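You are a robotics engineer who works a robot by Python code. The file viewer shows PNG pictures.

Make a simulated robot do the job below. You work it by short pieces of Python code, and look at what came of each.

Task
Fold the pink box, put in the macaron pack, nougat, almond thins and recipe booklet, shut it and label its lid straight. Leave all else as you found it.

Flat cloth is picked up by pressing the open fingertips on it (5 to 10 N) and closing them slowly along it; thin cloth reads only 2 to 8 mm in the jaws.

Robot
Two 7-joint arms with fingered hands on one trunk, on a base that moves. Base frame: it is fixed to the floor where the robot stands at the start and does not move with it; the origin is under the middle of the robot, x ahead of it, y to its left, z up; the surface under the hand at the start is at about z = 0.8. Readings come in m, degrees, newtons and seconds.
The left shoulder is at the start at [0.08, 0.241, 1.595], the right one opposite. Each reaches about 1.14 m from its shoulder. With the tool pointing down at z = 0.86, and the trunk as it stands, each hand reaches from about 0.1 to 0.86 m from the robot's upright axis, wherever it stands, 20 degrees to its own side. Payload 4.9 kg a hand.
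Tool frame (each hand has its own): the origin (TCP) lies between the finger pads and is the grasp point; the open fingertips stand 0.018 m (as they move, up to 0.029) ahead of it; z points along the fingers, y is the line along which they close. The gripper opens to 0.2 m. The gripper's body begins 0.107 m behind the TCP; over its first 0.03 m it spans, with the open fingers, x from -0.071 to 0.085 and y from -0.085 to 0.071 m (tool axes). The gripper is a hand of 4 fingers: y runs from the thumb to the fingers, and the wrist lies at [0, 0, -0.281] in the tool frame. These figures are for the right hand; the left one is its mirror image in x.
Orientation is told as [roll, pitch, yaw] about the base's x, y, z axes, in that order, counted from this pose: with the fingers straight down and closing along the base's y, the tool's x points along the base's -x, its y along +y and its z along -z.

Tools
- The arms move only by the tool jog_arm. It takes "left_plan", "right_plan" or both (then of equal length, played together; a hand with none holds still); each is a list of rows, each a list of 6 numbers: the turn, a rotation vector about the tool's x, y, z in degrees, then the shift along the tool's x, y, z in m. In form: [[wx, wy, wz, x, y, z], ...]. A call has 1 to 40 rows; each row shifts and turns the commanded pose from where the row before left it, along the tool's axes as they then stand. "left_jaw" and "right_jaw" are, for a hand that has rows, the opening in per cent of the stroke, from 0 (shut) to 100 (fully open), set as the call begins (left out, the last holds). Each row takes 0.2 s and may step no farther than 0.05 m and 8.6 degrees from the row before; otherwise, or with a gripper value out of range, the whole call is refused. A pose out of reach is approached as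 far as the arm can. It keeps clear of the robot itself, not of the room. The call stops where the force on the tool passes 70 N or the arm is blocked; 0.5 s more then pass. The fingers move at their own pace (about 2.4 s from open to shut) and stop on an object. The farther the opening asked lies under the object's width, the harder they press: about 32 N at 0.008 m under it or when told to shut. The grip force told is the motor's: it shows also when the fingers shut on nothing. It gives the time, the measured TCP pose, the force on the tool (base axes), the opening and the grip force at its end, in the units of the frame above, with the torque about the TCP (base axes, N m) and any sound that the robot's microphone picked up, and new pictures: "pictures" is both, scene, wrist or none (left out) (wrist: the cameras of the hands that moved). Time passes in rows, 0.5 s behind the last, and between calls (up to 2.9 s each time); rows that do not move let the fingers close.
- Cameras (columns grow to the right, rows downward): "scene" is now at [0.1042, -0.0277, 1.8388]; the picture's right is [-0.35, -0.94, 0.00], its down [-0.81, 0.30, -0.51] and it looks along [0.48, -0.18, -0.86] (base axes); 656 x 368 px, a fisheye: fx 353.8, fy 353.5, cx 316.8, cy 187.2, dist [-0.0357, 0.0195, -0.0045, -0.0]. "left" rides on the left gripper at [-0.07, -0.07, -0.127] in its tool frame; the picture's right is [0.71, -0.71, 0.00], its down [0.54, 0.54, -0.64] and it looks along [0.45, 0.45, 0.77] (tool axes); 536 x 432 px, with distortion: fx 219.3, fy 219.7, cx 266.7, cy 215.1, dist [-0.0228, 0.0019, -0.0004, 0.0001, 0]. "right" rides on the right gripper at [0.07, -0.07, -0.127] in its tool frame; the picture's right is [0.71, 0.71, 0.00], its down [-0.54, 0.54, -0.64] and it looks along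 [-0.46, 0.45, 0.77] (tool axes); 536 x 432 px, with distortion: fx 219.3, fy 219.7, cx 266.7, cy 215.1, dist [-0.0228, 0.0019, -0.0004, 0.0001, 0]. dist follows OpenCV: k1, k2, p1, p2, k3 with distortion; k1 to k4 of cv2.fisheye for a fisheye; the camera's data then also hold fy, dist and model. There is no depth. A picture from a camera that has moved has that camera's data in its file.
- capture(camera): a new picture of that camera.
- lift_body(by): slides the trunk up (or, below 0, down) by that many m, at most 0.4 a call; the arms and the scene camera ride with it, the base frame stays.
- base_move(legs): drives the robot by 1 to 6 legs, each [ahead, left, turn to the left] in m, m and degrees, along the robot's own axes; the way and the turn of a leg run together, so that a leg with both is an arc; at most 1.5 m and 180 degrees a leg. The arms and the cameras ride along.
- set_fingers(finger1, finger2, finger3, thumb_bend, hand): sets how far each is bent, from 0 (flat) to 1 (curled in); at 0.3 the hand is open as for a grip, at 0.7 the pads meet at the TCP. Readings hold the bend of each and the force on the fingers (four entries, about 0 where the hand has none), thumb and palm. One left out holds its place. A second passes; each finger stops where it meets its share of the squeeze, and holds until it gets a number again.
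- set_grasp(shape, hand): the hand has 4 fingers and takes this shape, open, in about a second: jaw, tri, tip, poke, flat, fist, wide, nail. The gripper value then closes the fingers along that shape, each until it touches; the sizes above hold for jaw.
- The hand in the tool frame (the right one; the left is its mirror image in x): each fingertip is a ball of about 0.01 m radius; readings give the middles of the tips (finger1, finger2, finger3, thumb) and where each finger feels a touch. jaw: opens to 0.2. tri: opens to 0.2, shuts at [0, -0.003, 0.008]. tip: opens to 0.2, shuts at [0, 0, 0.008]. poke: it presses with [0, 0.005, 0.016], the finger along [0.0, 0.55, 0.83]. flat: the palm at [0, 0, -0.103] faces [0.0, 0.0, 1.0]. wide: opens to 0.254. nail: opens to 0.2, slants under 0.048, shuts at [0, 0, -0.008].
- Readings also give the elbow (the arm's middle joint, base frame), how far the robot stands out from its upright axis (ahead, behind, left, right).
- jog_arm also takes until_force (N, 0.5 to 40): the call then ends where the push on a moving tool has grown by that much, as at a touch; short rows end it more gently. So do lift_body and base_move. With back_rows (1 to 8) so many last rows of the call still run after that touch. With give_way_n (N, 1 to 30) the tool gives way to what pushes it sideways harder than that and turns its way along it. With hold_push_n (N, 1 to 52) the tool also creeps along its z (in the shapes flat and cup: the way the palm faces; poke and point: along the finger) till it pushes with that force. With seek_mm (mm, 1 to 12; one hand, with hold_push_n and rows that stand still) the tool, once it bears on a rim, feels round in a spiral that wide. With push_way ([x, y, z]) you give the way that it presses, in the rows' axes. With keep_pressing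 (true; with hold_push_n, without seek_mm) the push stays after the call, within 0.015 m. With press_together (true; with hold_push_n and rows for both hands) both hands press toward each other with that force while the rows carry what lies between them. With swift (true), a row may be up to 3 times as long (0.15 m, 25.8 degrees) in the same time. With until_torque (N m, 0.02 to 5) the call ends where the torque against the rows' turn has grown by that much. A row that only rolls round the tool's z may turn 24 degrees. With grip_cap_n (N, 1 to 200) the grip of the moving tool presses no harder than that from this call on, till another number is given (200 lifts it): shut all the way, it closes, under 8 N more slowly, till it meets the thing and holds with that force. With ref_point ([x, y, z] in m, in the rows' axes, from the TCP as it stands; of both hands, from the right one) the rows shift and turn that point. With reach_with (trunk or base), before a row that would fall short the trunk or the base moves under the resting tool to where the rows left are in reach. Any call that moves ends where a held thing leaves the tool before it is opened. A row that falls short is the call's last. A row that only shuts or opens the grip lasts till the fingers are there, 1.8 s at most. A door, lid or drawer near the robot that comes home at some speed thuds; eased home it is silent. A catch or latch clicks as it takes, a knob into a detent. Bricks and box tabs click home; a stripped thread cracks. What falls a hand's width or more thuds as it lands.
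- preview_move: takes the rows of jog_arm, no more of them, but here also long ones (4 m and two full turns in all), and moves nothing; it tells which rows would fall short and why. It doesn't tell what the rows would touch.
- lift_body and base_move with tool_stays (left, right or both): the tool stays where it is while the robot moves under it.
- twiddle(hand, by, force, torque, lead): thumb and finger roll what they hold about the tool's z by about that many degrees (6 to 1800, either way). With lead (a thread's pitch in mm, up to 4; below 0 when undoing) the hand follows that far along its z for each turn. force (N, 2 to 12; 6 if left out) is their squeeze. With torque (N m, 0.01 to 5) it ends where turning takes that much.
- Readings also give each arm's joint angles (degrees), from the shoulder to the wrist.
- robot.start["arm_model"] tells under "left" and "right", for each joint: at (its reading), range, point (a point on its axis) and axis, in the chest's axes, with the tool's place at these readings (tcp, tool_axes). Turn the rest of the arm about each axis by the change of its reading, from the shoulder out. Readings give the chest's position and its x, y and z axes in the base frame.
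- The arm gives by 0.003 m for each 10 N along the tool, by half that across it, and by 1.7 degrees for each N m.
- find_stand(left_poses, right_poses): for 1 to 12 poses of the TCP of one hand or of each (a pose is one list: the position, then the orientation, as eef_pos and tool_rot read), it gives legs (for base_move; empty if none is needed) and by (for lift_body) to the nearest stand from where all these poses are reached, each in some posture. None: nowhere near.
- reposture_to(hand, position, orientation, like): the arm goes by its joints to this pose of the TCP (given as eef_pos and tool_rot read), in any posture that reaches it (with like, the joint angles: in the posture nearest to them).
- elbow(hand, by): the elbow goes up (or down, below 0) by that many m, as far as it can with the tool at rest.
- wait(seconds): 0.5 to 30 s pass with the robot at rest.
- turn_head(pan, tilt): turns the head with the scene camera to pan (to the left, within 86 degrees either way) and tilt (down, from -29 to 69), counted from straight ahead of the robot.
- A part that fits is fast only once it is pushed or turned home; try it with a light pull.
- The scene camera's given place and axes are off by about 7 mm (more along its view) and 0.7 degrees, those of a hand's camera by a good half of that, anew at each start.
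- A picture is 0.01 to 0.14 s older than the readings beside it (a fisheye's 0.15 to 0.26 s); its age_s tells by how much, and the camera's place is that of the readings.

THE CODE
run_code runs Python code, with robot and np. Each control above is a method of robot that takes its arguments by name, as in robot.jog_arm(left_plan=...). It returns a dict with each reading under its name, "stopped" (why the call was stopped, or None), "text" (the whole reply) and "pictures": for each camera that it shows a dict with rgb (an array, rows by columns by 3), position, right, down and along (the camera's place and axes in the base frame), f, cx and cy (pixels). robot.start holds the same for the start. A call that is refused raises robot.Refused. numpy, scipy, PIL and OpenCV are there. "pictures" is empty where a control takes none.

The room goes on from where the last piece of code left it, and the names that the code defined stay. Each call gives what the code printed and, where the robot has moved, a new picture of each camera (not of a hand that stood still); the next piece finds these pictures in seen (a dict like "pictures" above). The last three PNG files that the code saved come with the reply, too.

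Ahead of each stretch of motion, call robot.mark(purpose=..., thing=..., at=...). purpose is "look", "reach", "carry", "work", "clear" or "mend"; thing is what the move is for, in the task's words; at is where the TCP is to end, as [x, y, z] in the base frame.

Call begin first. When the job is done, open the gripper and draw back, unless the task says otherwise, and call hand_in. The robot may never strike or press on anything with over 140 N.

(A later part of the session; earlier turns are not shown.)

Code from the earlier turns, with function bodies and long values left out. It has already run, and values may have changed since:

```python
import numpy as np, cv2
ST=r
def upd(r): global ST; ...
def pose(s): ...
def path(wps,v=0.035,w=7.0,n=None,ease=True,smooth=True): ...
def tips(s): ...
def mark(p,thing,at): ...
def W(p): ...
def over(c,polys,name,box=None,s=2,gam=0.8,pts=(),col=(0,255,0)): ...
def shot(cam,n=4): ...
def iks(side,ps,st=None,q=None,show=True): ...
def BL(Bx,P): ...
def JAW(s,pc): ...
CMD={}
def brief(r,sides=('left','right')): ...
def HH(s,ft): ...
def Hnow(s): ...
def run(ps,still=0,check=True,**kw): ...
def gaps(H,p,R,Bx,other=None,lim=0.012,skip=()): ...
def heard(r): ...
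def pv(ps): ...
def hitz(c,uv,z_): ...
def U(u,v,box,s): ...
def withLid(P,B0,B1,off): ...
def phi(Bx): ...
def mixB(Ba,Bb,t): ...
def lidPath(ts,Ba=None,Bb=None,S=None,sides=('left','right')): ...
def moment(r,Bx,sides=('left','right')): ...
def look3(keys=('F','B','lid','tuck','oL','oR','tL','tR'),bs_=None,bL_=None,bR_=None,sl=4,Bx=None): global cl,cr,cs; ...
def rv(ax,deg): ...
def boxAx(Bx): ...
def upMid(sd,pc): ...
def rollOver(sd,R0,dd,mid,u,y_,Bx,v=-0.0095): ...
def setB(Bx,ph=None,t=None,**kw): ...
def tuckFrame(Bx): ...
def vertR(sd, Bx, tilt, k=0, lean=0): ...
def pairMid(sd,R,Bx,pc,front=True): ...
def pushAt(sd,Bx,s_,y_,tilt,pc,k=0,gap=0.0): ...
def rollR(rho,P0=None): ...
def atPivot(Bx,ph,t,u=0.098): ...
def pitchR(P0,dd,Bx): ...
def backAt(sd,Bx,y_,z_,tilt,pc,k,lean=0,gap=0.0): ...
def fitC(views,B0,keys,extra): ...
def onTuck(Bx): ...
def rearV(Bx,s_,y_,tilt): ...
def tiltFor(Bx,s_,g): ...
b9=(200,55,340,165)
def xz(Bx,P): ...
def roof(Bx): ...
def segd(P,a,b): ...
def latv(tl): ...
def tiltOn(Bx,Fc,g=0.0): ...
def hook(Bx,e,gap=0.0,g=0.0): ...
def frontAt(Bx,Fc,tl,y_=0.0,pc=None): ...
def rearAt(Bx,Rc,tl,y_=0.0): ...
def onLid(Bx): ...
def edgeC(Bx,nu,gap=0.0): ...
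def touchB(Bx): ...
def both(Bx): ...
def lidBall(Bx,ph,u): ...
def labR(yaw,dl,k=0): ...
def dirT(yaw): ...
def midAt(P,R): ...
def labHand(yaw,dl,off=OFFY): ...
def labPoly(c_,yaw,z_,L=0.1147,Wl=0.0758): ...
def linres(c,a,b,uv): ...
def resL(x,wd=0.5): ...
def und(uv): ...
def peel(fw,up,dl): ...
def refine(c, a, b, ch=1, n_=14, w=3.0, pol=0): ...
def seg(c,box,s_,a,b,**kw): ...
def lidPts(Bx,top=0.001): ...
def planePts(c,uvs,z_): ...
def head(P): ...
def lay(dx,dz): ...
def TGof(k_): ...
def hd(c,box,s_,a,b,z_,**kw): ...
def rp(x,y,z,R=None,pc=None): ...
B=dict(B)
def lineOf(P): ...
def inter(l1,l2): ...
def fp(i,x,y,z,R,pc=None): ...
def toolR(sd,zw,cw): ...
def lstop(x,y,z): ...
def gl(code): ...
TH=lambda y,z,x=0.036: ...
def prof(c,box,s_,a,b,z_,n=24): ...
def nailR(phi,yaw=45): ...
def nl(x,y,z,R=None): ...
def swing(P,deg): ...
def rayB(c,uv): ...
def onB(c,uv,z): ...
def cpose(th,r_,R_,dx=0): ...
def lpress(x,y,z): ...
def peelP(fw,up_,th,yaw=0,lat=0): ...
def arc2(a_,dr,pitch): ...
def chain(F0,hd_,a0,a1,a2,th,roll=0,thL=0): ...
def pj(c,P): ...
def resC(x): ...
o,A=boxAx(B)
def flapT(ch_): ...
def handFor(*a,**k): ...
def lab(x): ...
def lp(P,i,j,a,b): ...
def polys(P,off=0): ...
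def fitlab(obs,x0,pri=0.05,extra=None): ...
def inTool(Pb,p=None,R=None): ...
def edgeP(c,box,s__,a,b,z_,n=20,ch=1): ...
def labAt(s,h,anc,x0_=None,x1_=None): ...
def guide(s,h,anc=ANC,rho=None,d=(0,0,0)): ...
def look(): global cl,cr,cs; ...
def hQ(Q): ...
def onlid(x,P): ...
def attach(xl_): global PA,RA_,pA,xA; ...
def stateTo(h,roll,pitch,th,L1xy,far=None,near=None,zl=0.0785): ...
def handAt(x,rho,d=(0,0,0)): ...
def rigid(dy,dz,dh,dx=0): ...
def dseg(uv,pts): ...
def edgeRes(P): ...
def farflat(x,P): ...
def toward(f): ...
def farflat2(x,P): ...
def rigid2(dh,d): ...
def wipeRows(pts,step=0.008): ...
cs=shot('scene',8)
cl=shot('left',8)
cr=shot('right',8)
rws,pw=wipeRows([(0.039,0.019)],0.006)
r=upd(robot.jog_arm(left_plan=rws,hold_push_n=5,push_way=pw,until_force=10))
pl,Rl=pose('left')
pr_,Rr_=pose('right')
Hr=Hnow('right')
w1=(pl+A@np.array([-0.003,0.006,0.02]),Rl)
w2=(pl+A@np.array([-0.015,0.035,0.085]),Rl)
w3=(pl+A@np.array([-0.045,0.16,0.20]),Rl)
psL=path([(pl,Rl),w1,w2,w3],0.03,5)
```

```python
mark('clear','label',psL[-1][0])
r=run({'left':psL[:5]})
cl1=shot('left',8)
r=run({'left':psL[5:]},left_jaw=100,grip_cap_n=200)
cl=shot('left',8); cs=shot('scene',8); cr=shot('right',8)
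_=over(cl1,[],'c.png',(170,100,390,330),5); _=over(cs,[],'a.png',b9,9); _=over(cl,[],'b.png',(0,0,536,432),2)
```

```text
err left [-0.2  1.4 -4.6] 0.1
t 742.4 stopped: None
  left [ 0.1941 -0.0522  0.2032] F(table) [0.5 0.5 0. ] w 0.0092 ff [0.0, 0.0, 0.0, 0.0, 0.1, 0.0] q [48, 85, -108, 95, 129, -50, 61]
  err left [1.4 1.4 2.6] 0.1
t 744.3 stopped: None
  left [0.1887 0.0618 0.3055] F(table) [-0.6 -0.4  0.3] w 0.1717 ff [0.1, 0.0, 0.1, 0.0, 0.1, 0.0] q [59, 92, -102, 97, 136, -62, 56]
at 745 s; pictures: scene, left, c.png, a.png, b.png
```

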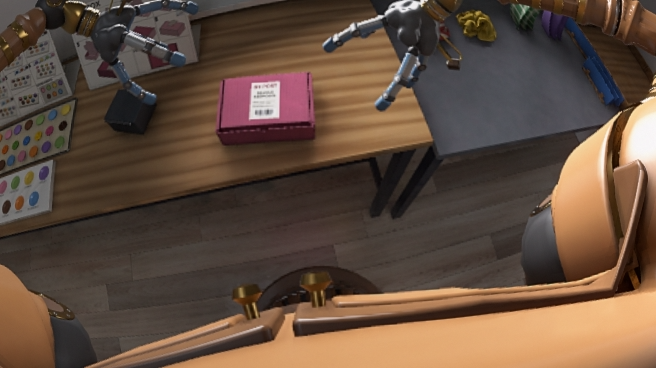

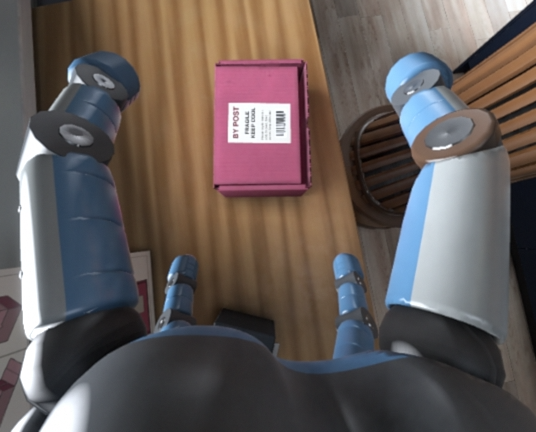

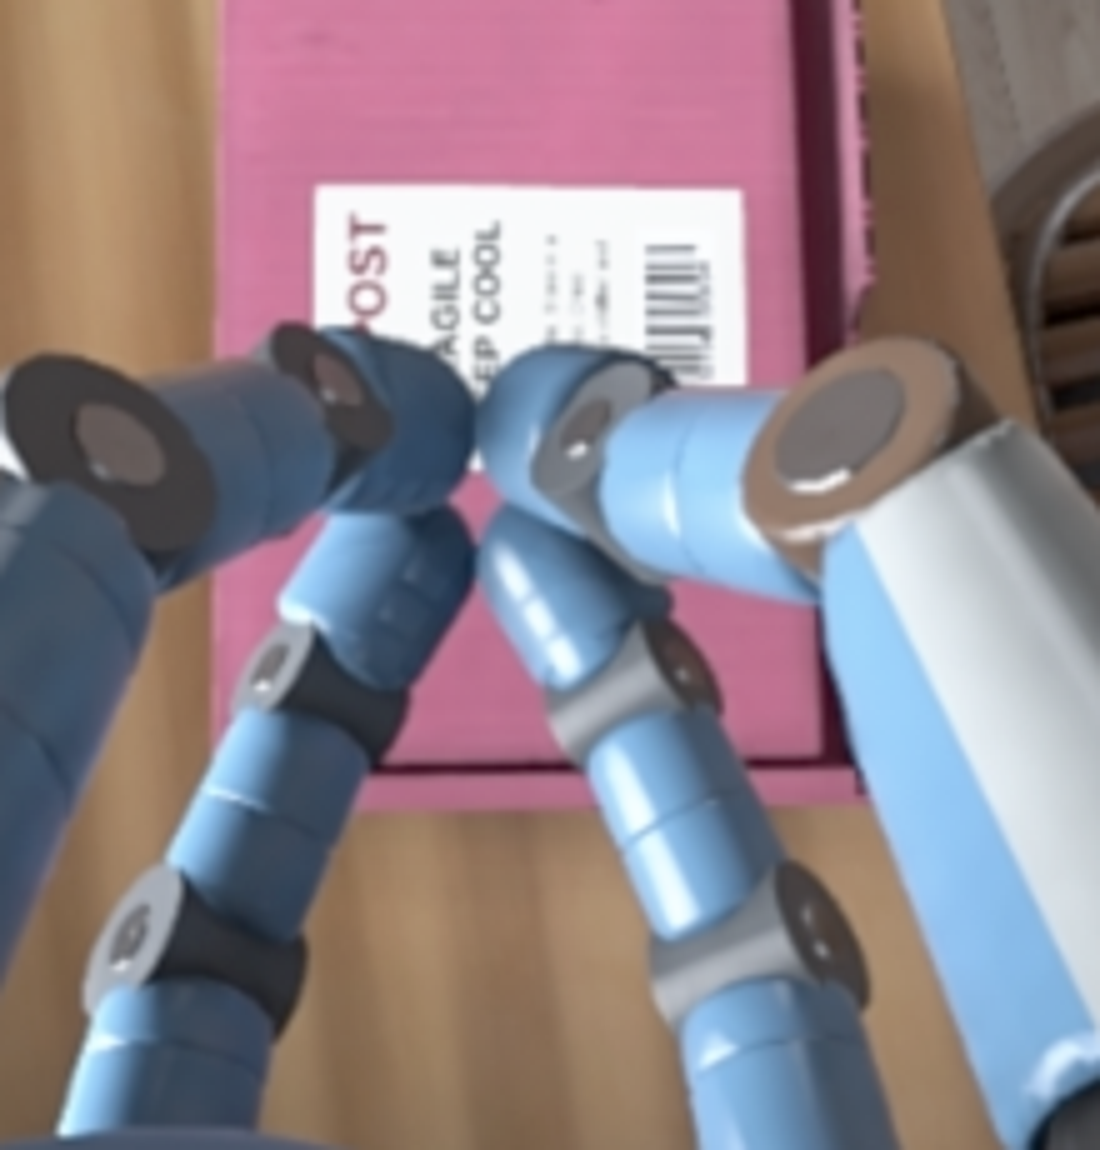

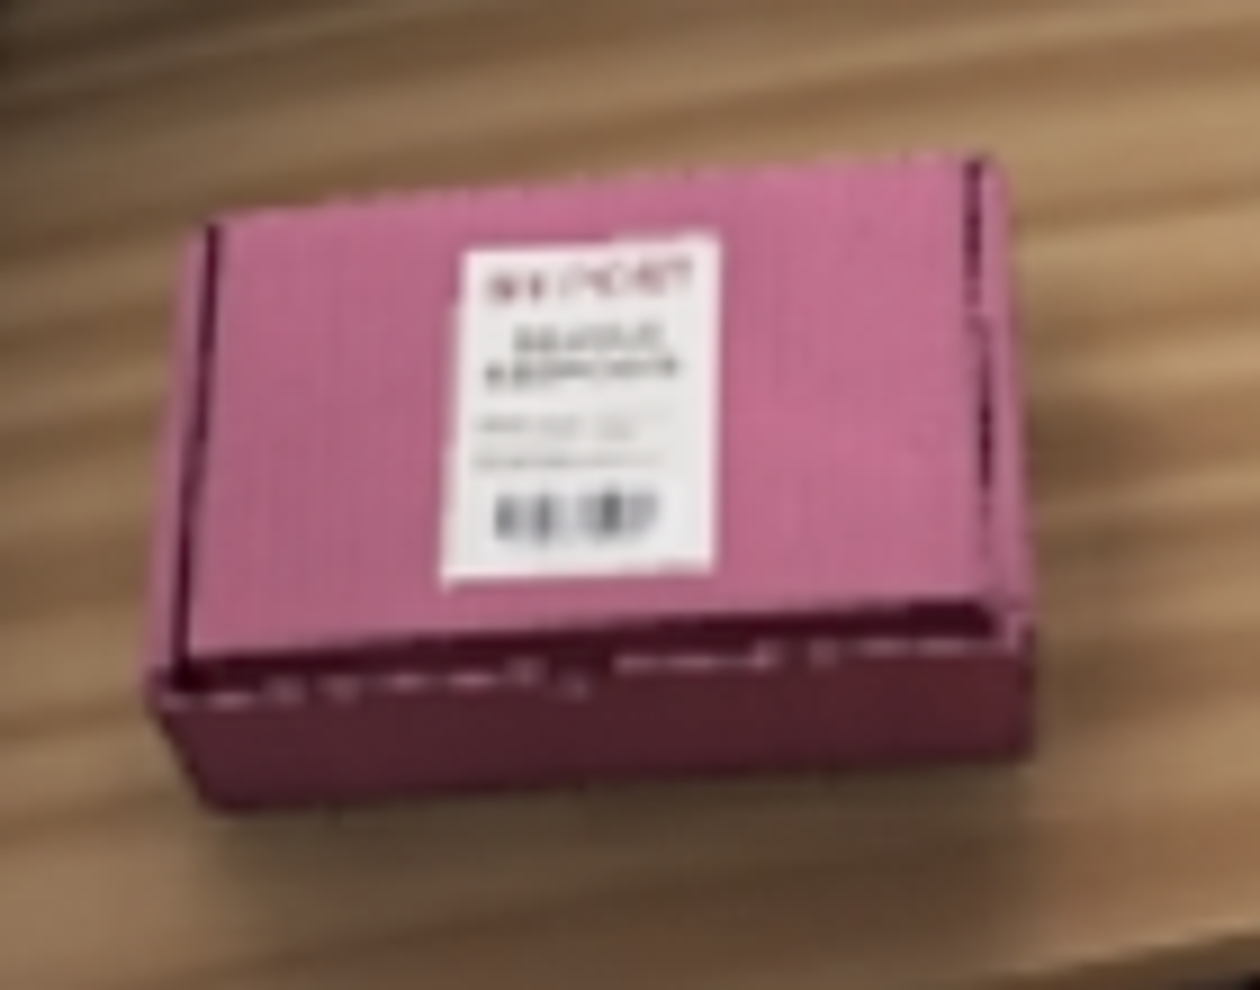

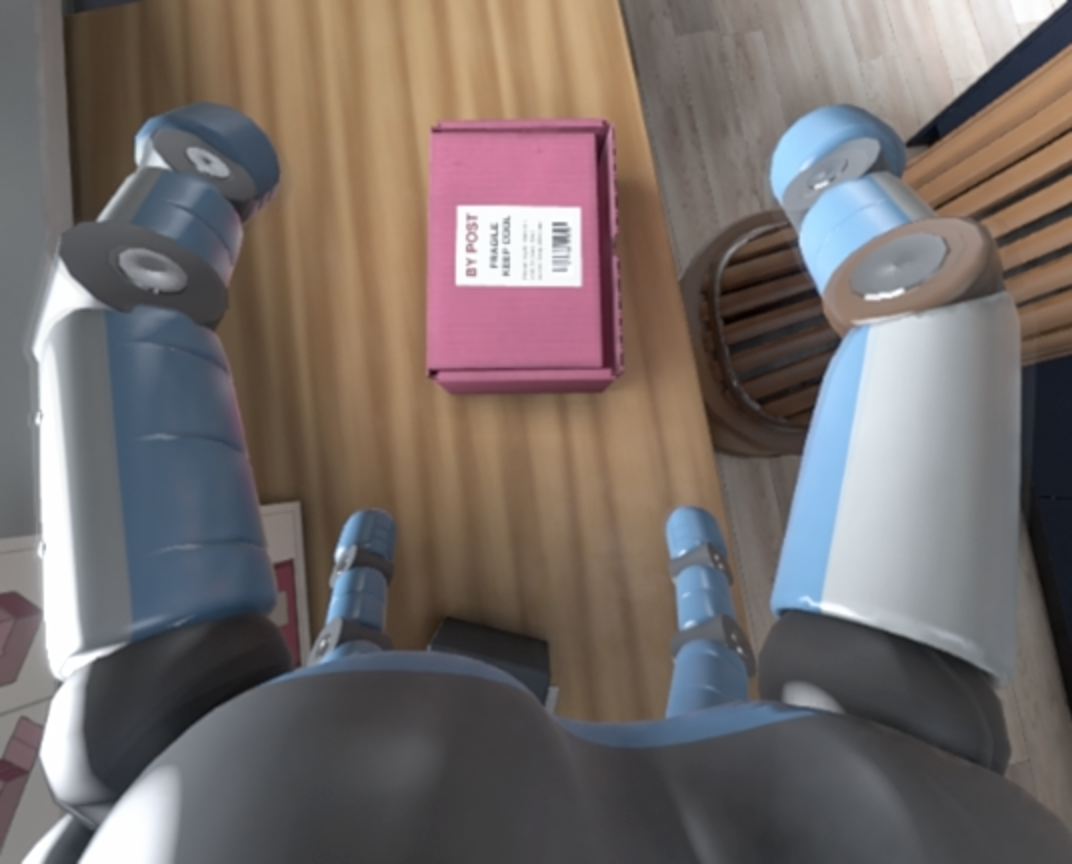

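```python
bZ=(200,50,325,205)
_=over(cl,[],'c.png',bZ,8); _=over(cr,[],'b.png',(205,72,355,215),8)
print(BL(B,np.array([cl['position'],cr['position'],cs['position']])).round(3))
```

```text
[[-0.009  0.196  0.461]
 [-0.089 -0.395  0.313]
 [-0.534 -0.118  0.814]]
at 745 s; pictures: c.png, b.png
```

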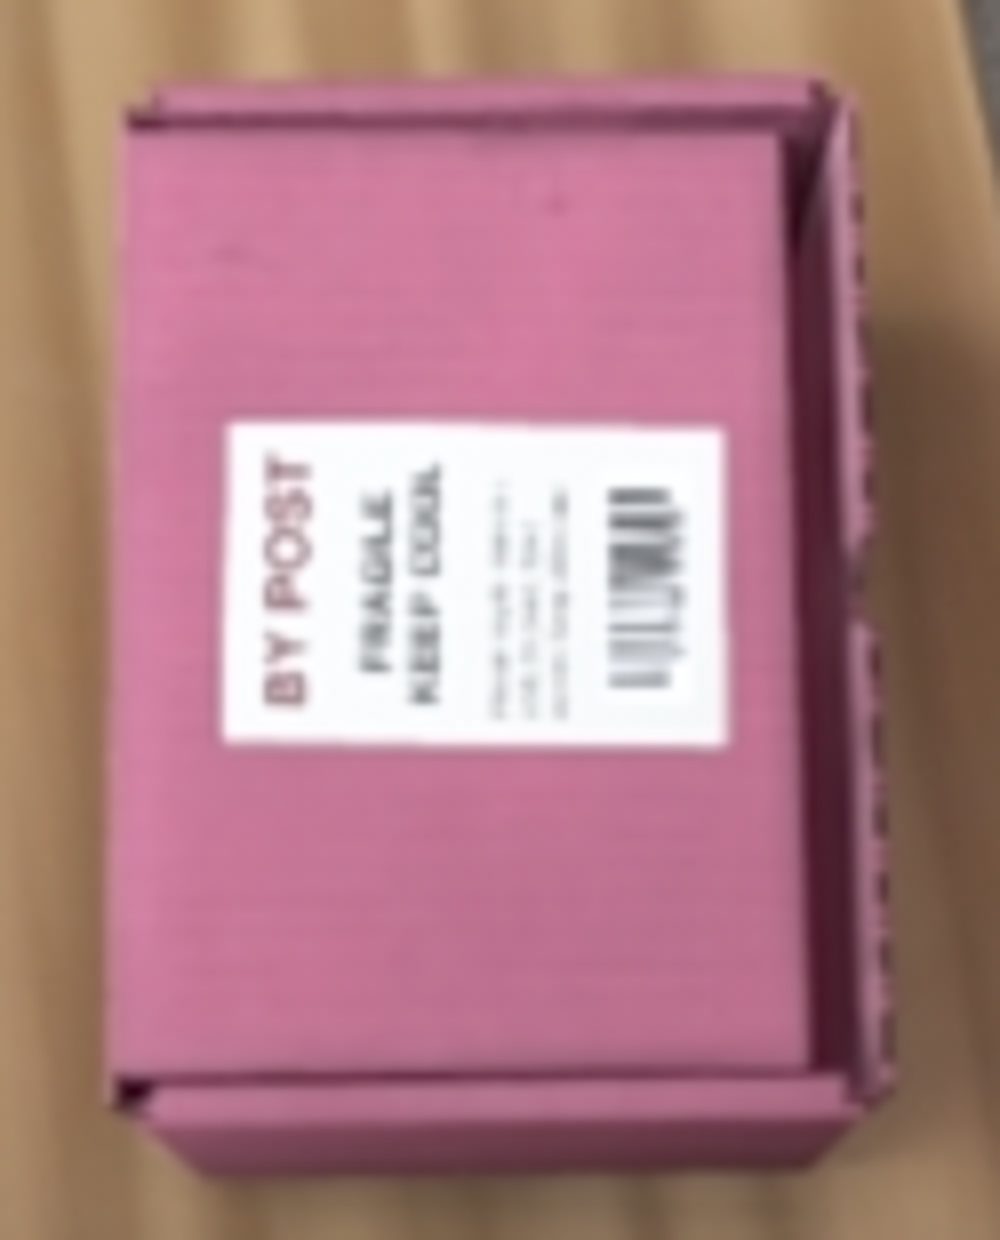

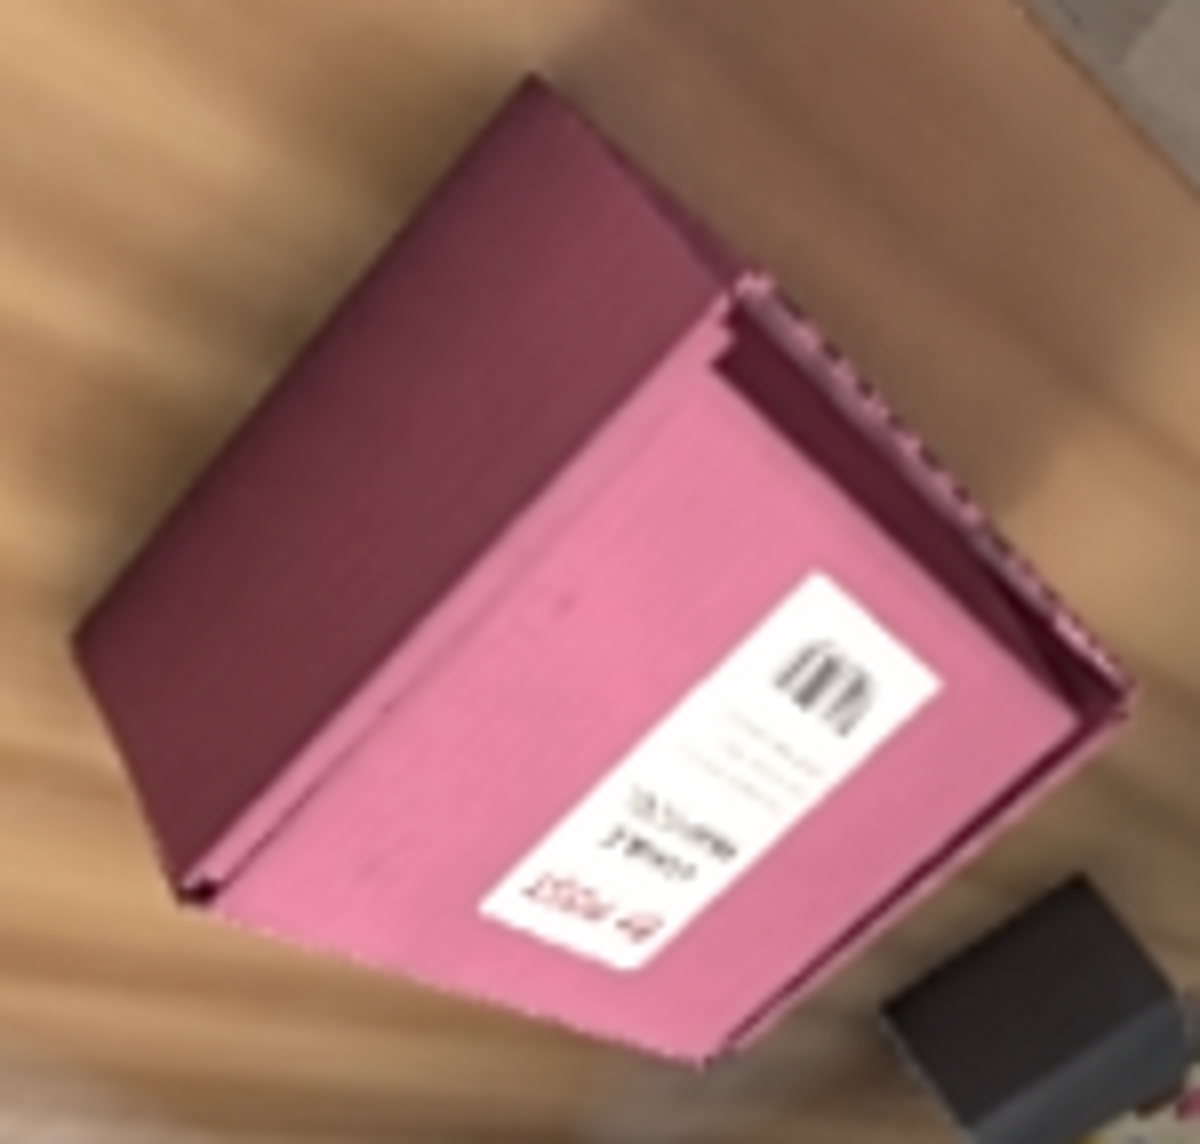

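```python
z_=0.076
E=dict(labFar=((227,440),(223,725),1),labNear=((724,445),(727,730),1),labRight=((245,423),(710,429),1),labLeft=((240,742),(710,746),1),lidFar=((124,150),(105,1060),2),lidFront=((779,150),(808,1050),0),lidRight=((160,131),(765,134),0),lidLeft=((150,1073),(795,1069),0))
for k,(a,b,ch) in E.items():
    h_,m_=hd(cl,bZ,8,a,b,z_,ch=ch); print(k,h_,BL(B,W(m_)[None]).round(4))
def tri(o1,o2):
    Ms=np.zeros((3,3)); v=np.zeros(3)
    for c,uv in (o1,o2):
        p=np.array(c['position']); q=W(hitz(c,uv,0.05)); d=(q-p)/np.linalg.norm(q-p); M=np.eye(3)-np.outer(d,d); Ms+=M; v+=M@p
    return BL(B,np.linalg.solve(Ms,v)[None])[0].round(4)
bY=(205,72,355,215)
for k,(a,b) in dict(lidFrontLeft=((808,1069),(1076,720)),wallFrontLeft=((893,1095),(1133,690)),wallFrontRight=((852,98),(758,272)),labNL=((728,746),(944,683)),labNR=((724,429),(815,570)),labFR=((227,422),(478,910)),labFL=((222,742),(628,972)),hingeLeft=((105,1075),(705,1062))).items():
    print(k,tri((cl,U(*a,bZ,8)),(cr,U(*b,bY,8))))
for k,uv in dict(botFrontRight=(535,72),botBackRight=(72,640)).items(): print(k,BL(B,W(hitz(cr,U(*uv,bY,8),0.0025))[None]).round(4))
print(ST['left_fingertips'],ST['right_fingertips'],ST['left_force'],ST['right_force'])
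```

```text
labFar (np.float64(-9.81), 0.19) [[ 0.0642 -0.0072  0.072 ]]
labNear (np.float64(-9.98), 0.06) [[-0.0512 -0.0046  0.072 ]]
labRight (np.float64(-11.1), 0.36) [[ 0.0056 -0.0449  0.072 ]]
labLeft (np.float64(-10.78), 0.16) [[0.0064 0.0322 0.072 ]]
lidFar (np.float64(-8.89), 0.22) [[ 0.091  -0.0032  0.072 ]]
lidFront (np.float64(-8.84), 0.22) [[-0.0673 -0.0026  0.072 ]]
lidRight (np.float64(-10.64), 0.26) [[ 0.0089 -0.1202  0.072 ]]
lidLeft (np.float64(-9.28), 0.19) [[0.0074 0.1093 0.072 ]]
lidFrontLeft [-0.0686  0.1077  0.0686]
wallFrontLeft [-0.0866  0.1141  0.0702]
wallFrontRight [-0.0846 -0.1269  0.0709]
labNL [-0.0519  0.0331  0.0715]
labNR [-0.0521 -0.0441  0.0704]
labFR [ 0.0633 -0.0444  0.0747]
labFL [0.0645 0.032  0.0744]
hingeLeft [0.0879 0.1097 0.0761]
botFrontRight [[-0.078  -0.1338 -0.0015]]
botBackRight [[ 0.0808 -0.1321 -0.0015]]
[[-0.101, 0.0005, 0.0079], [-0.0003, 0.1014, 0.008], [0.1012, 0.0003, 0.009], [0.0006, -0.1005, 0.0083]] [[0.1104, 0.001, 0.0077], [-0.0001, 0.1104, 0.008], [-0.109, -0.0005, 0.008], [0.0006, -0.1103, 0.0078]] [-0.7, -0.3, 0.3] [0.1, -1.1, 0.5]
at 745 s; pictures: none, as the robot has not moved
```

Request:
hand_in()

```text
Handed in.
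```

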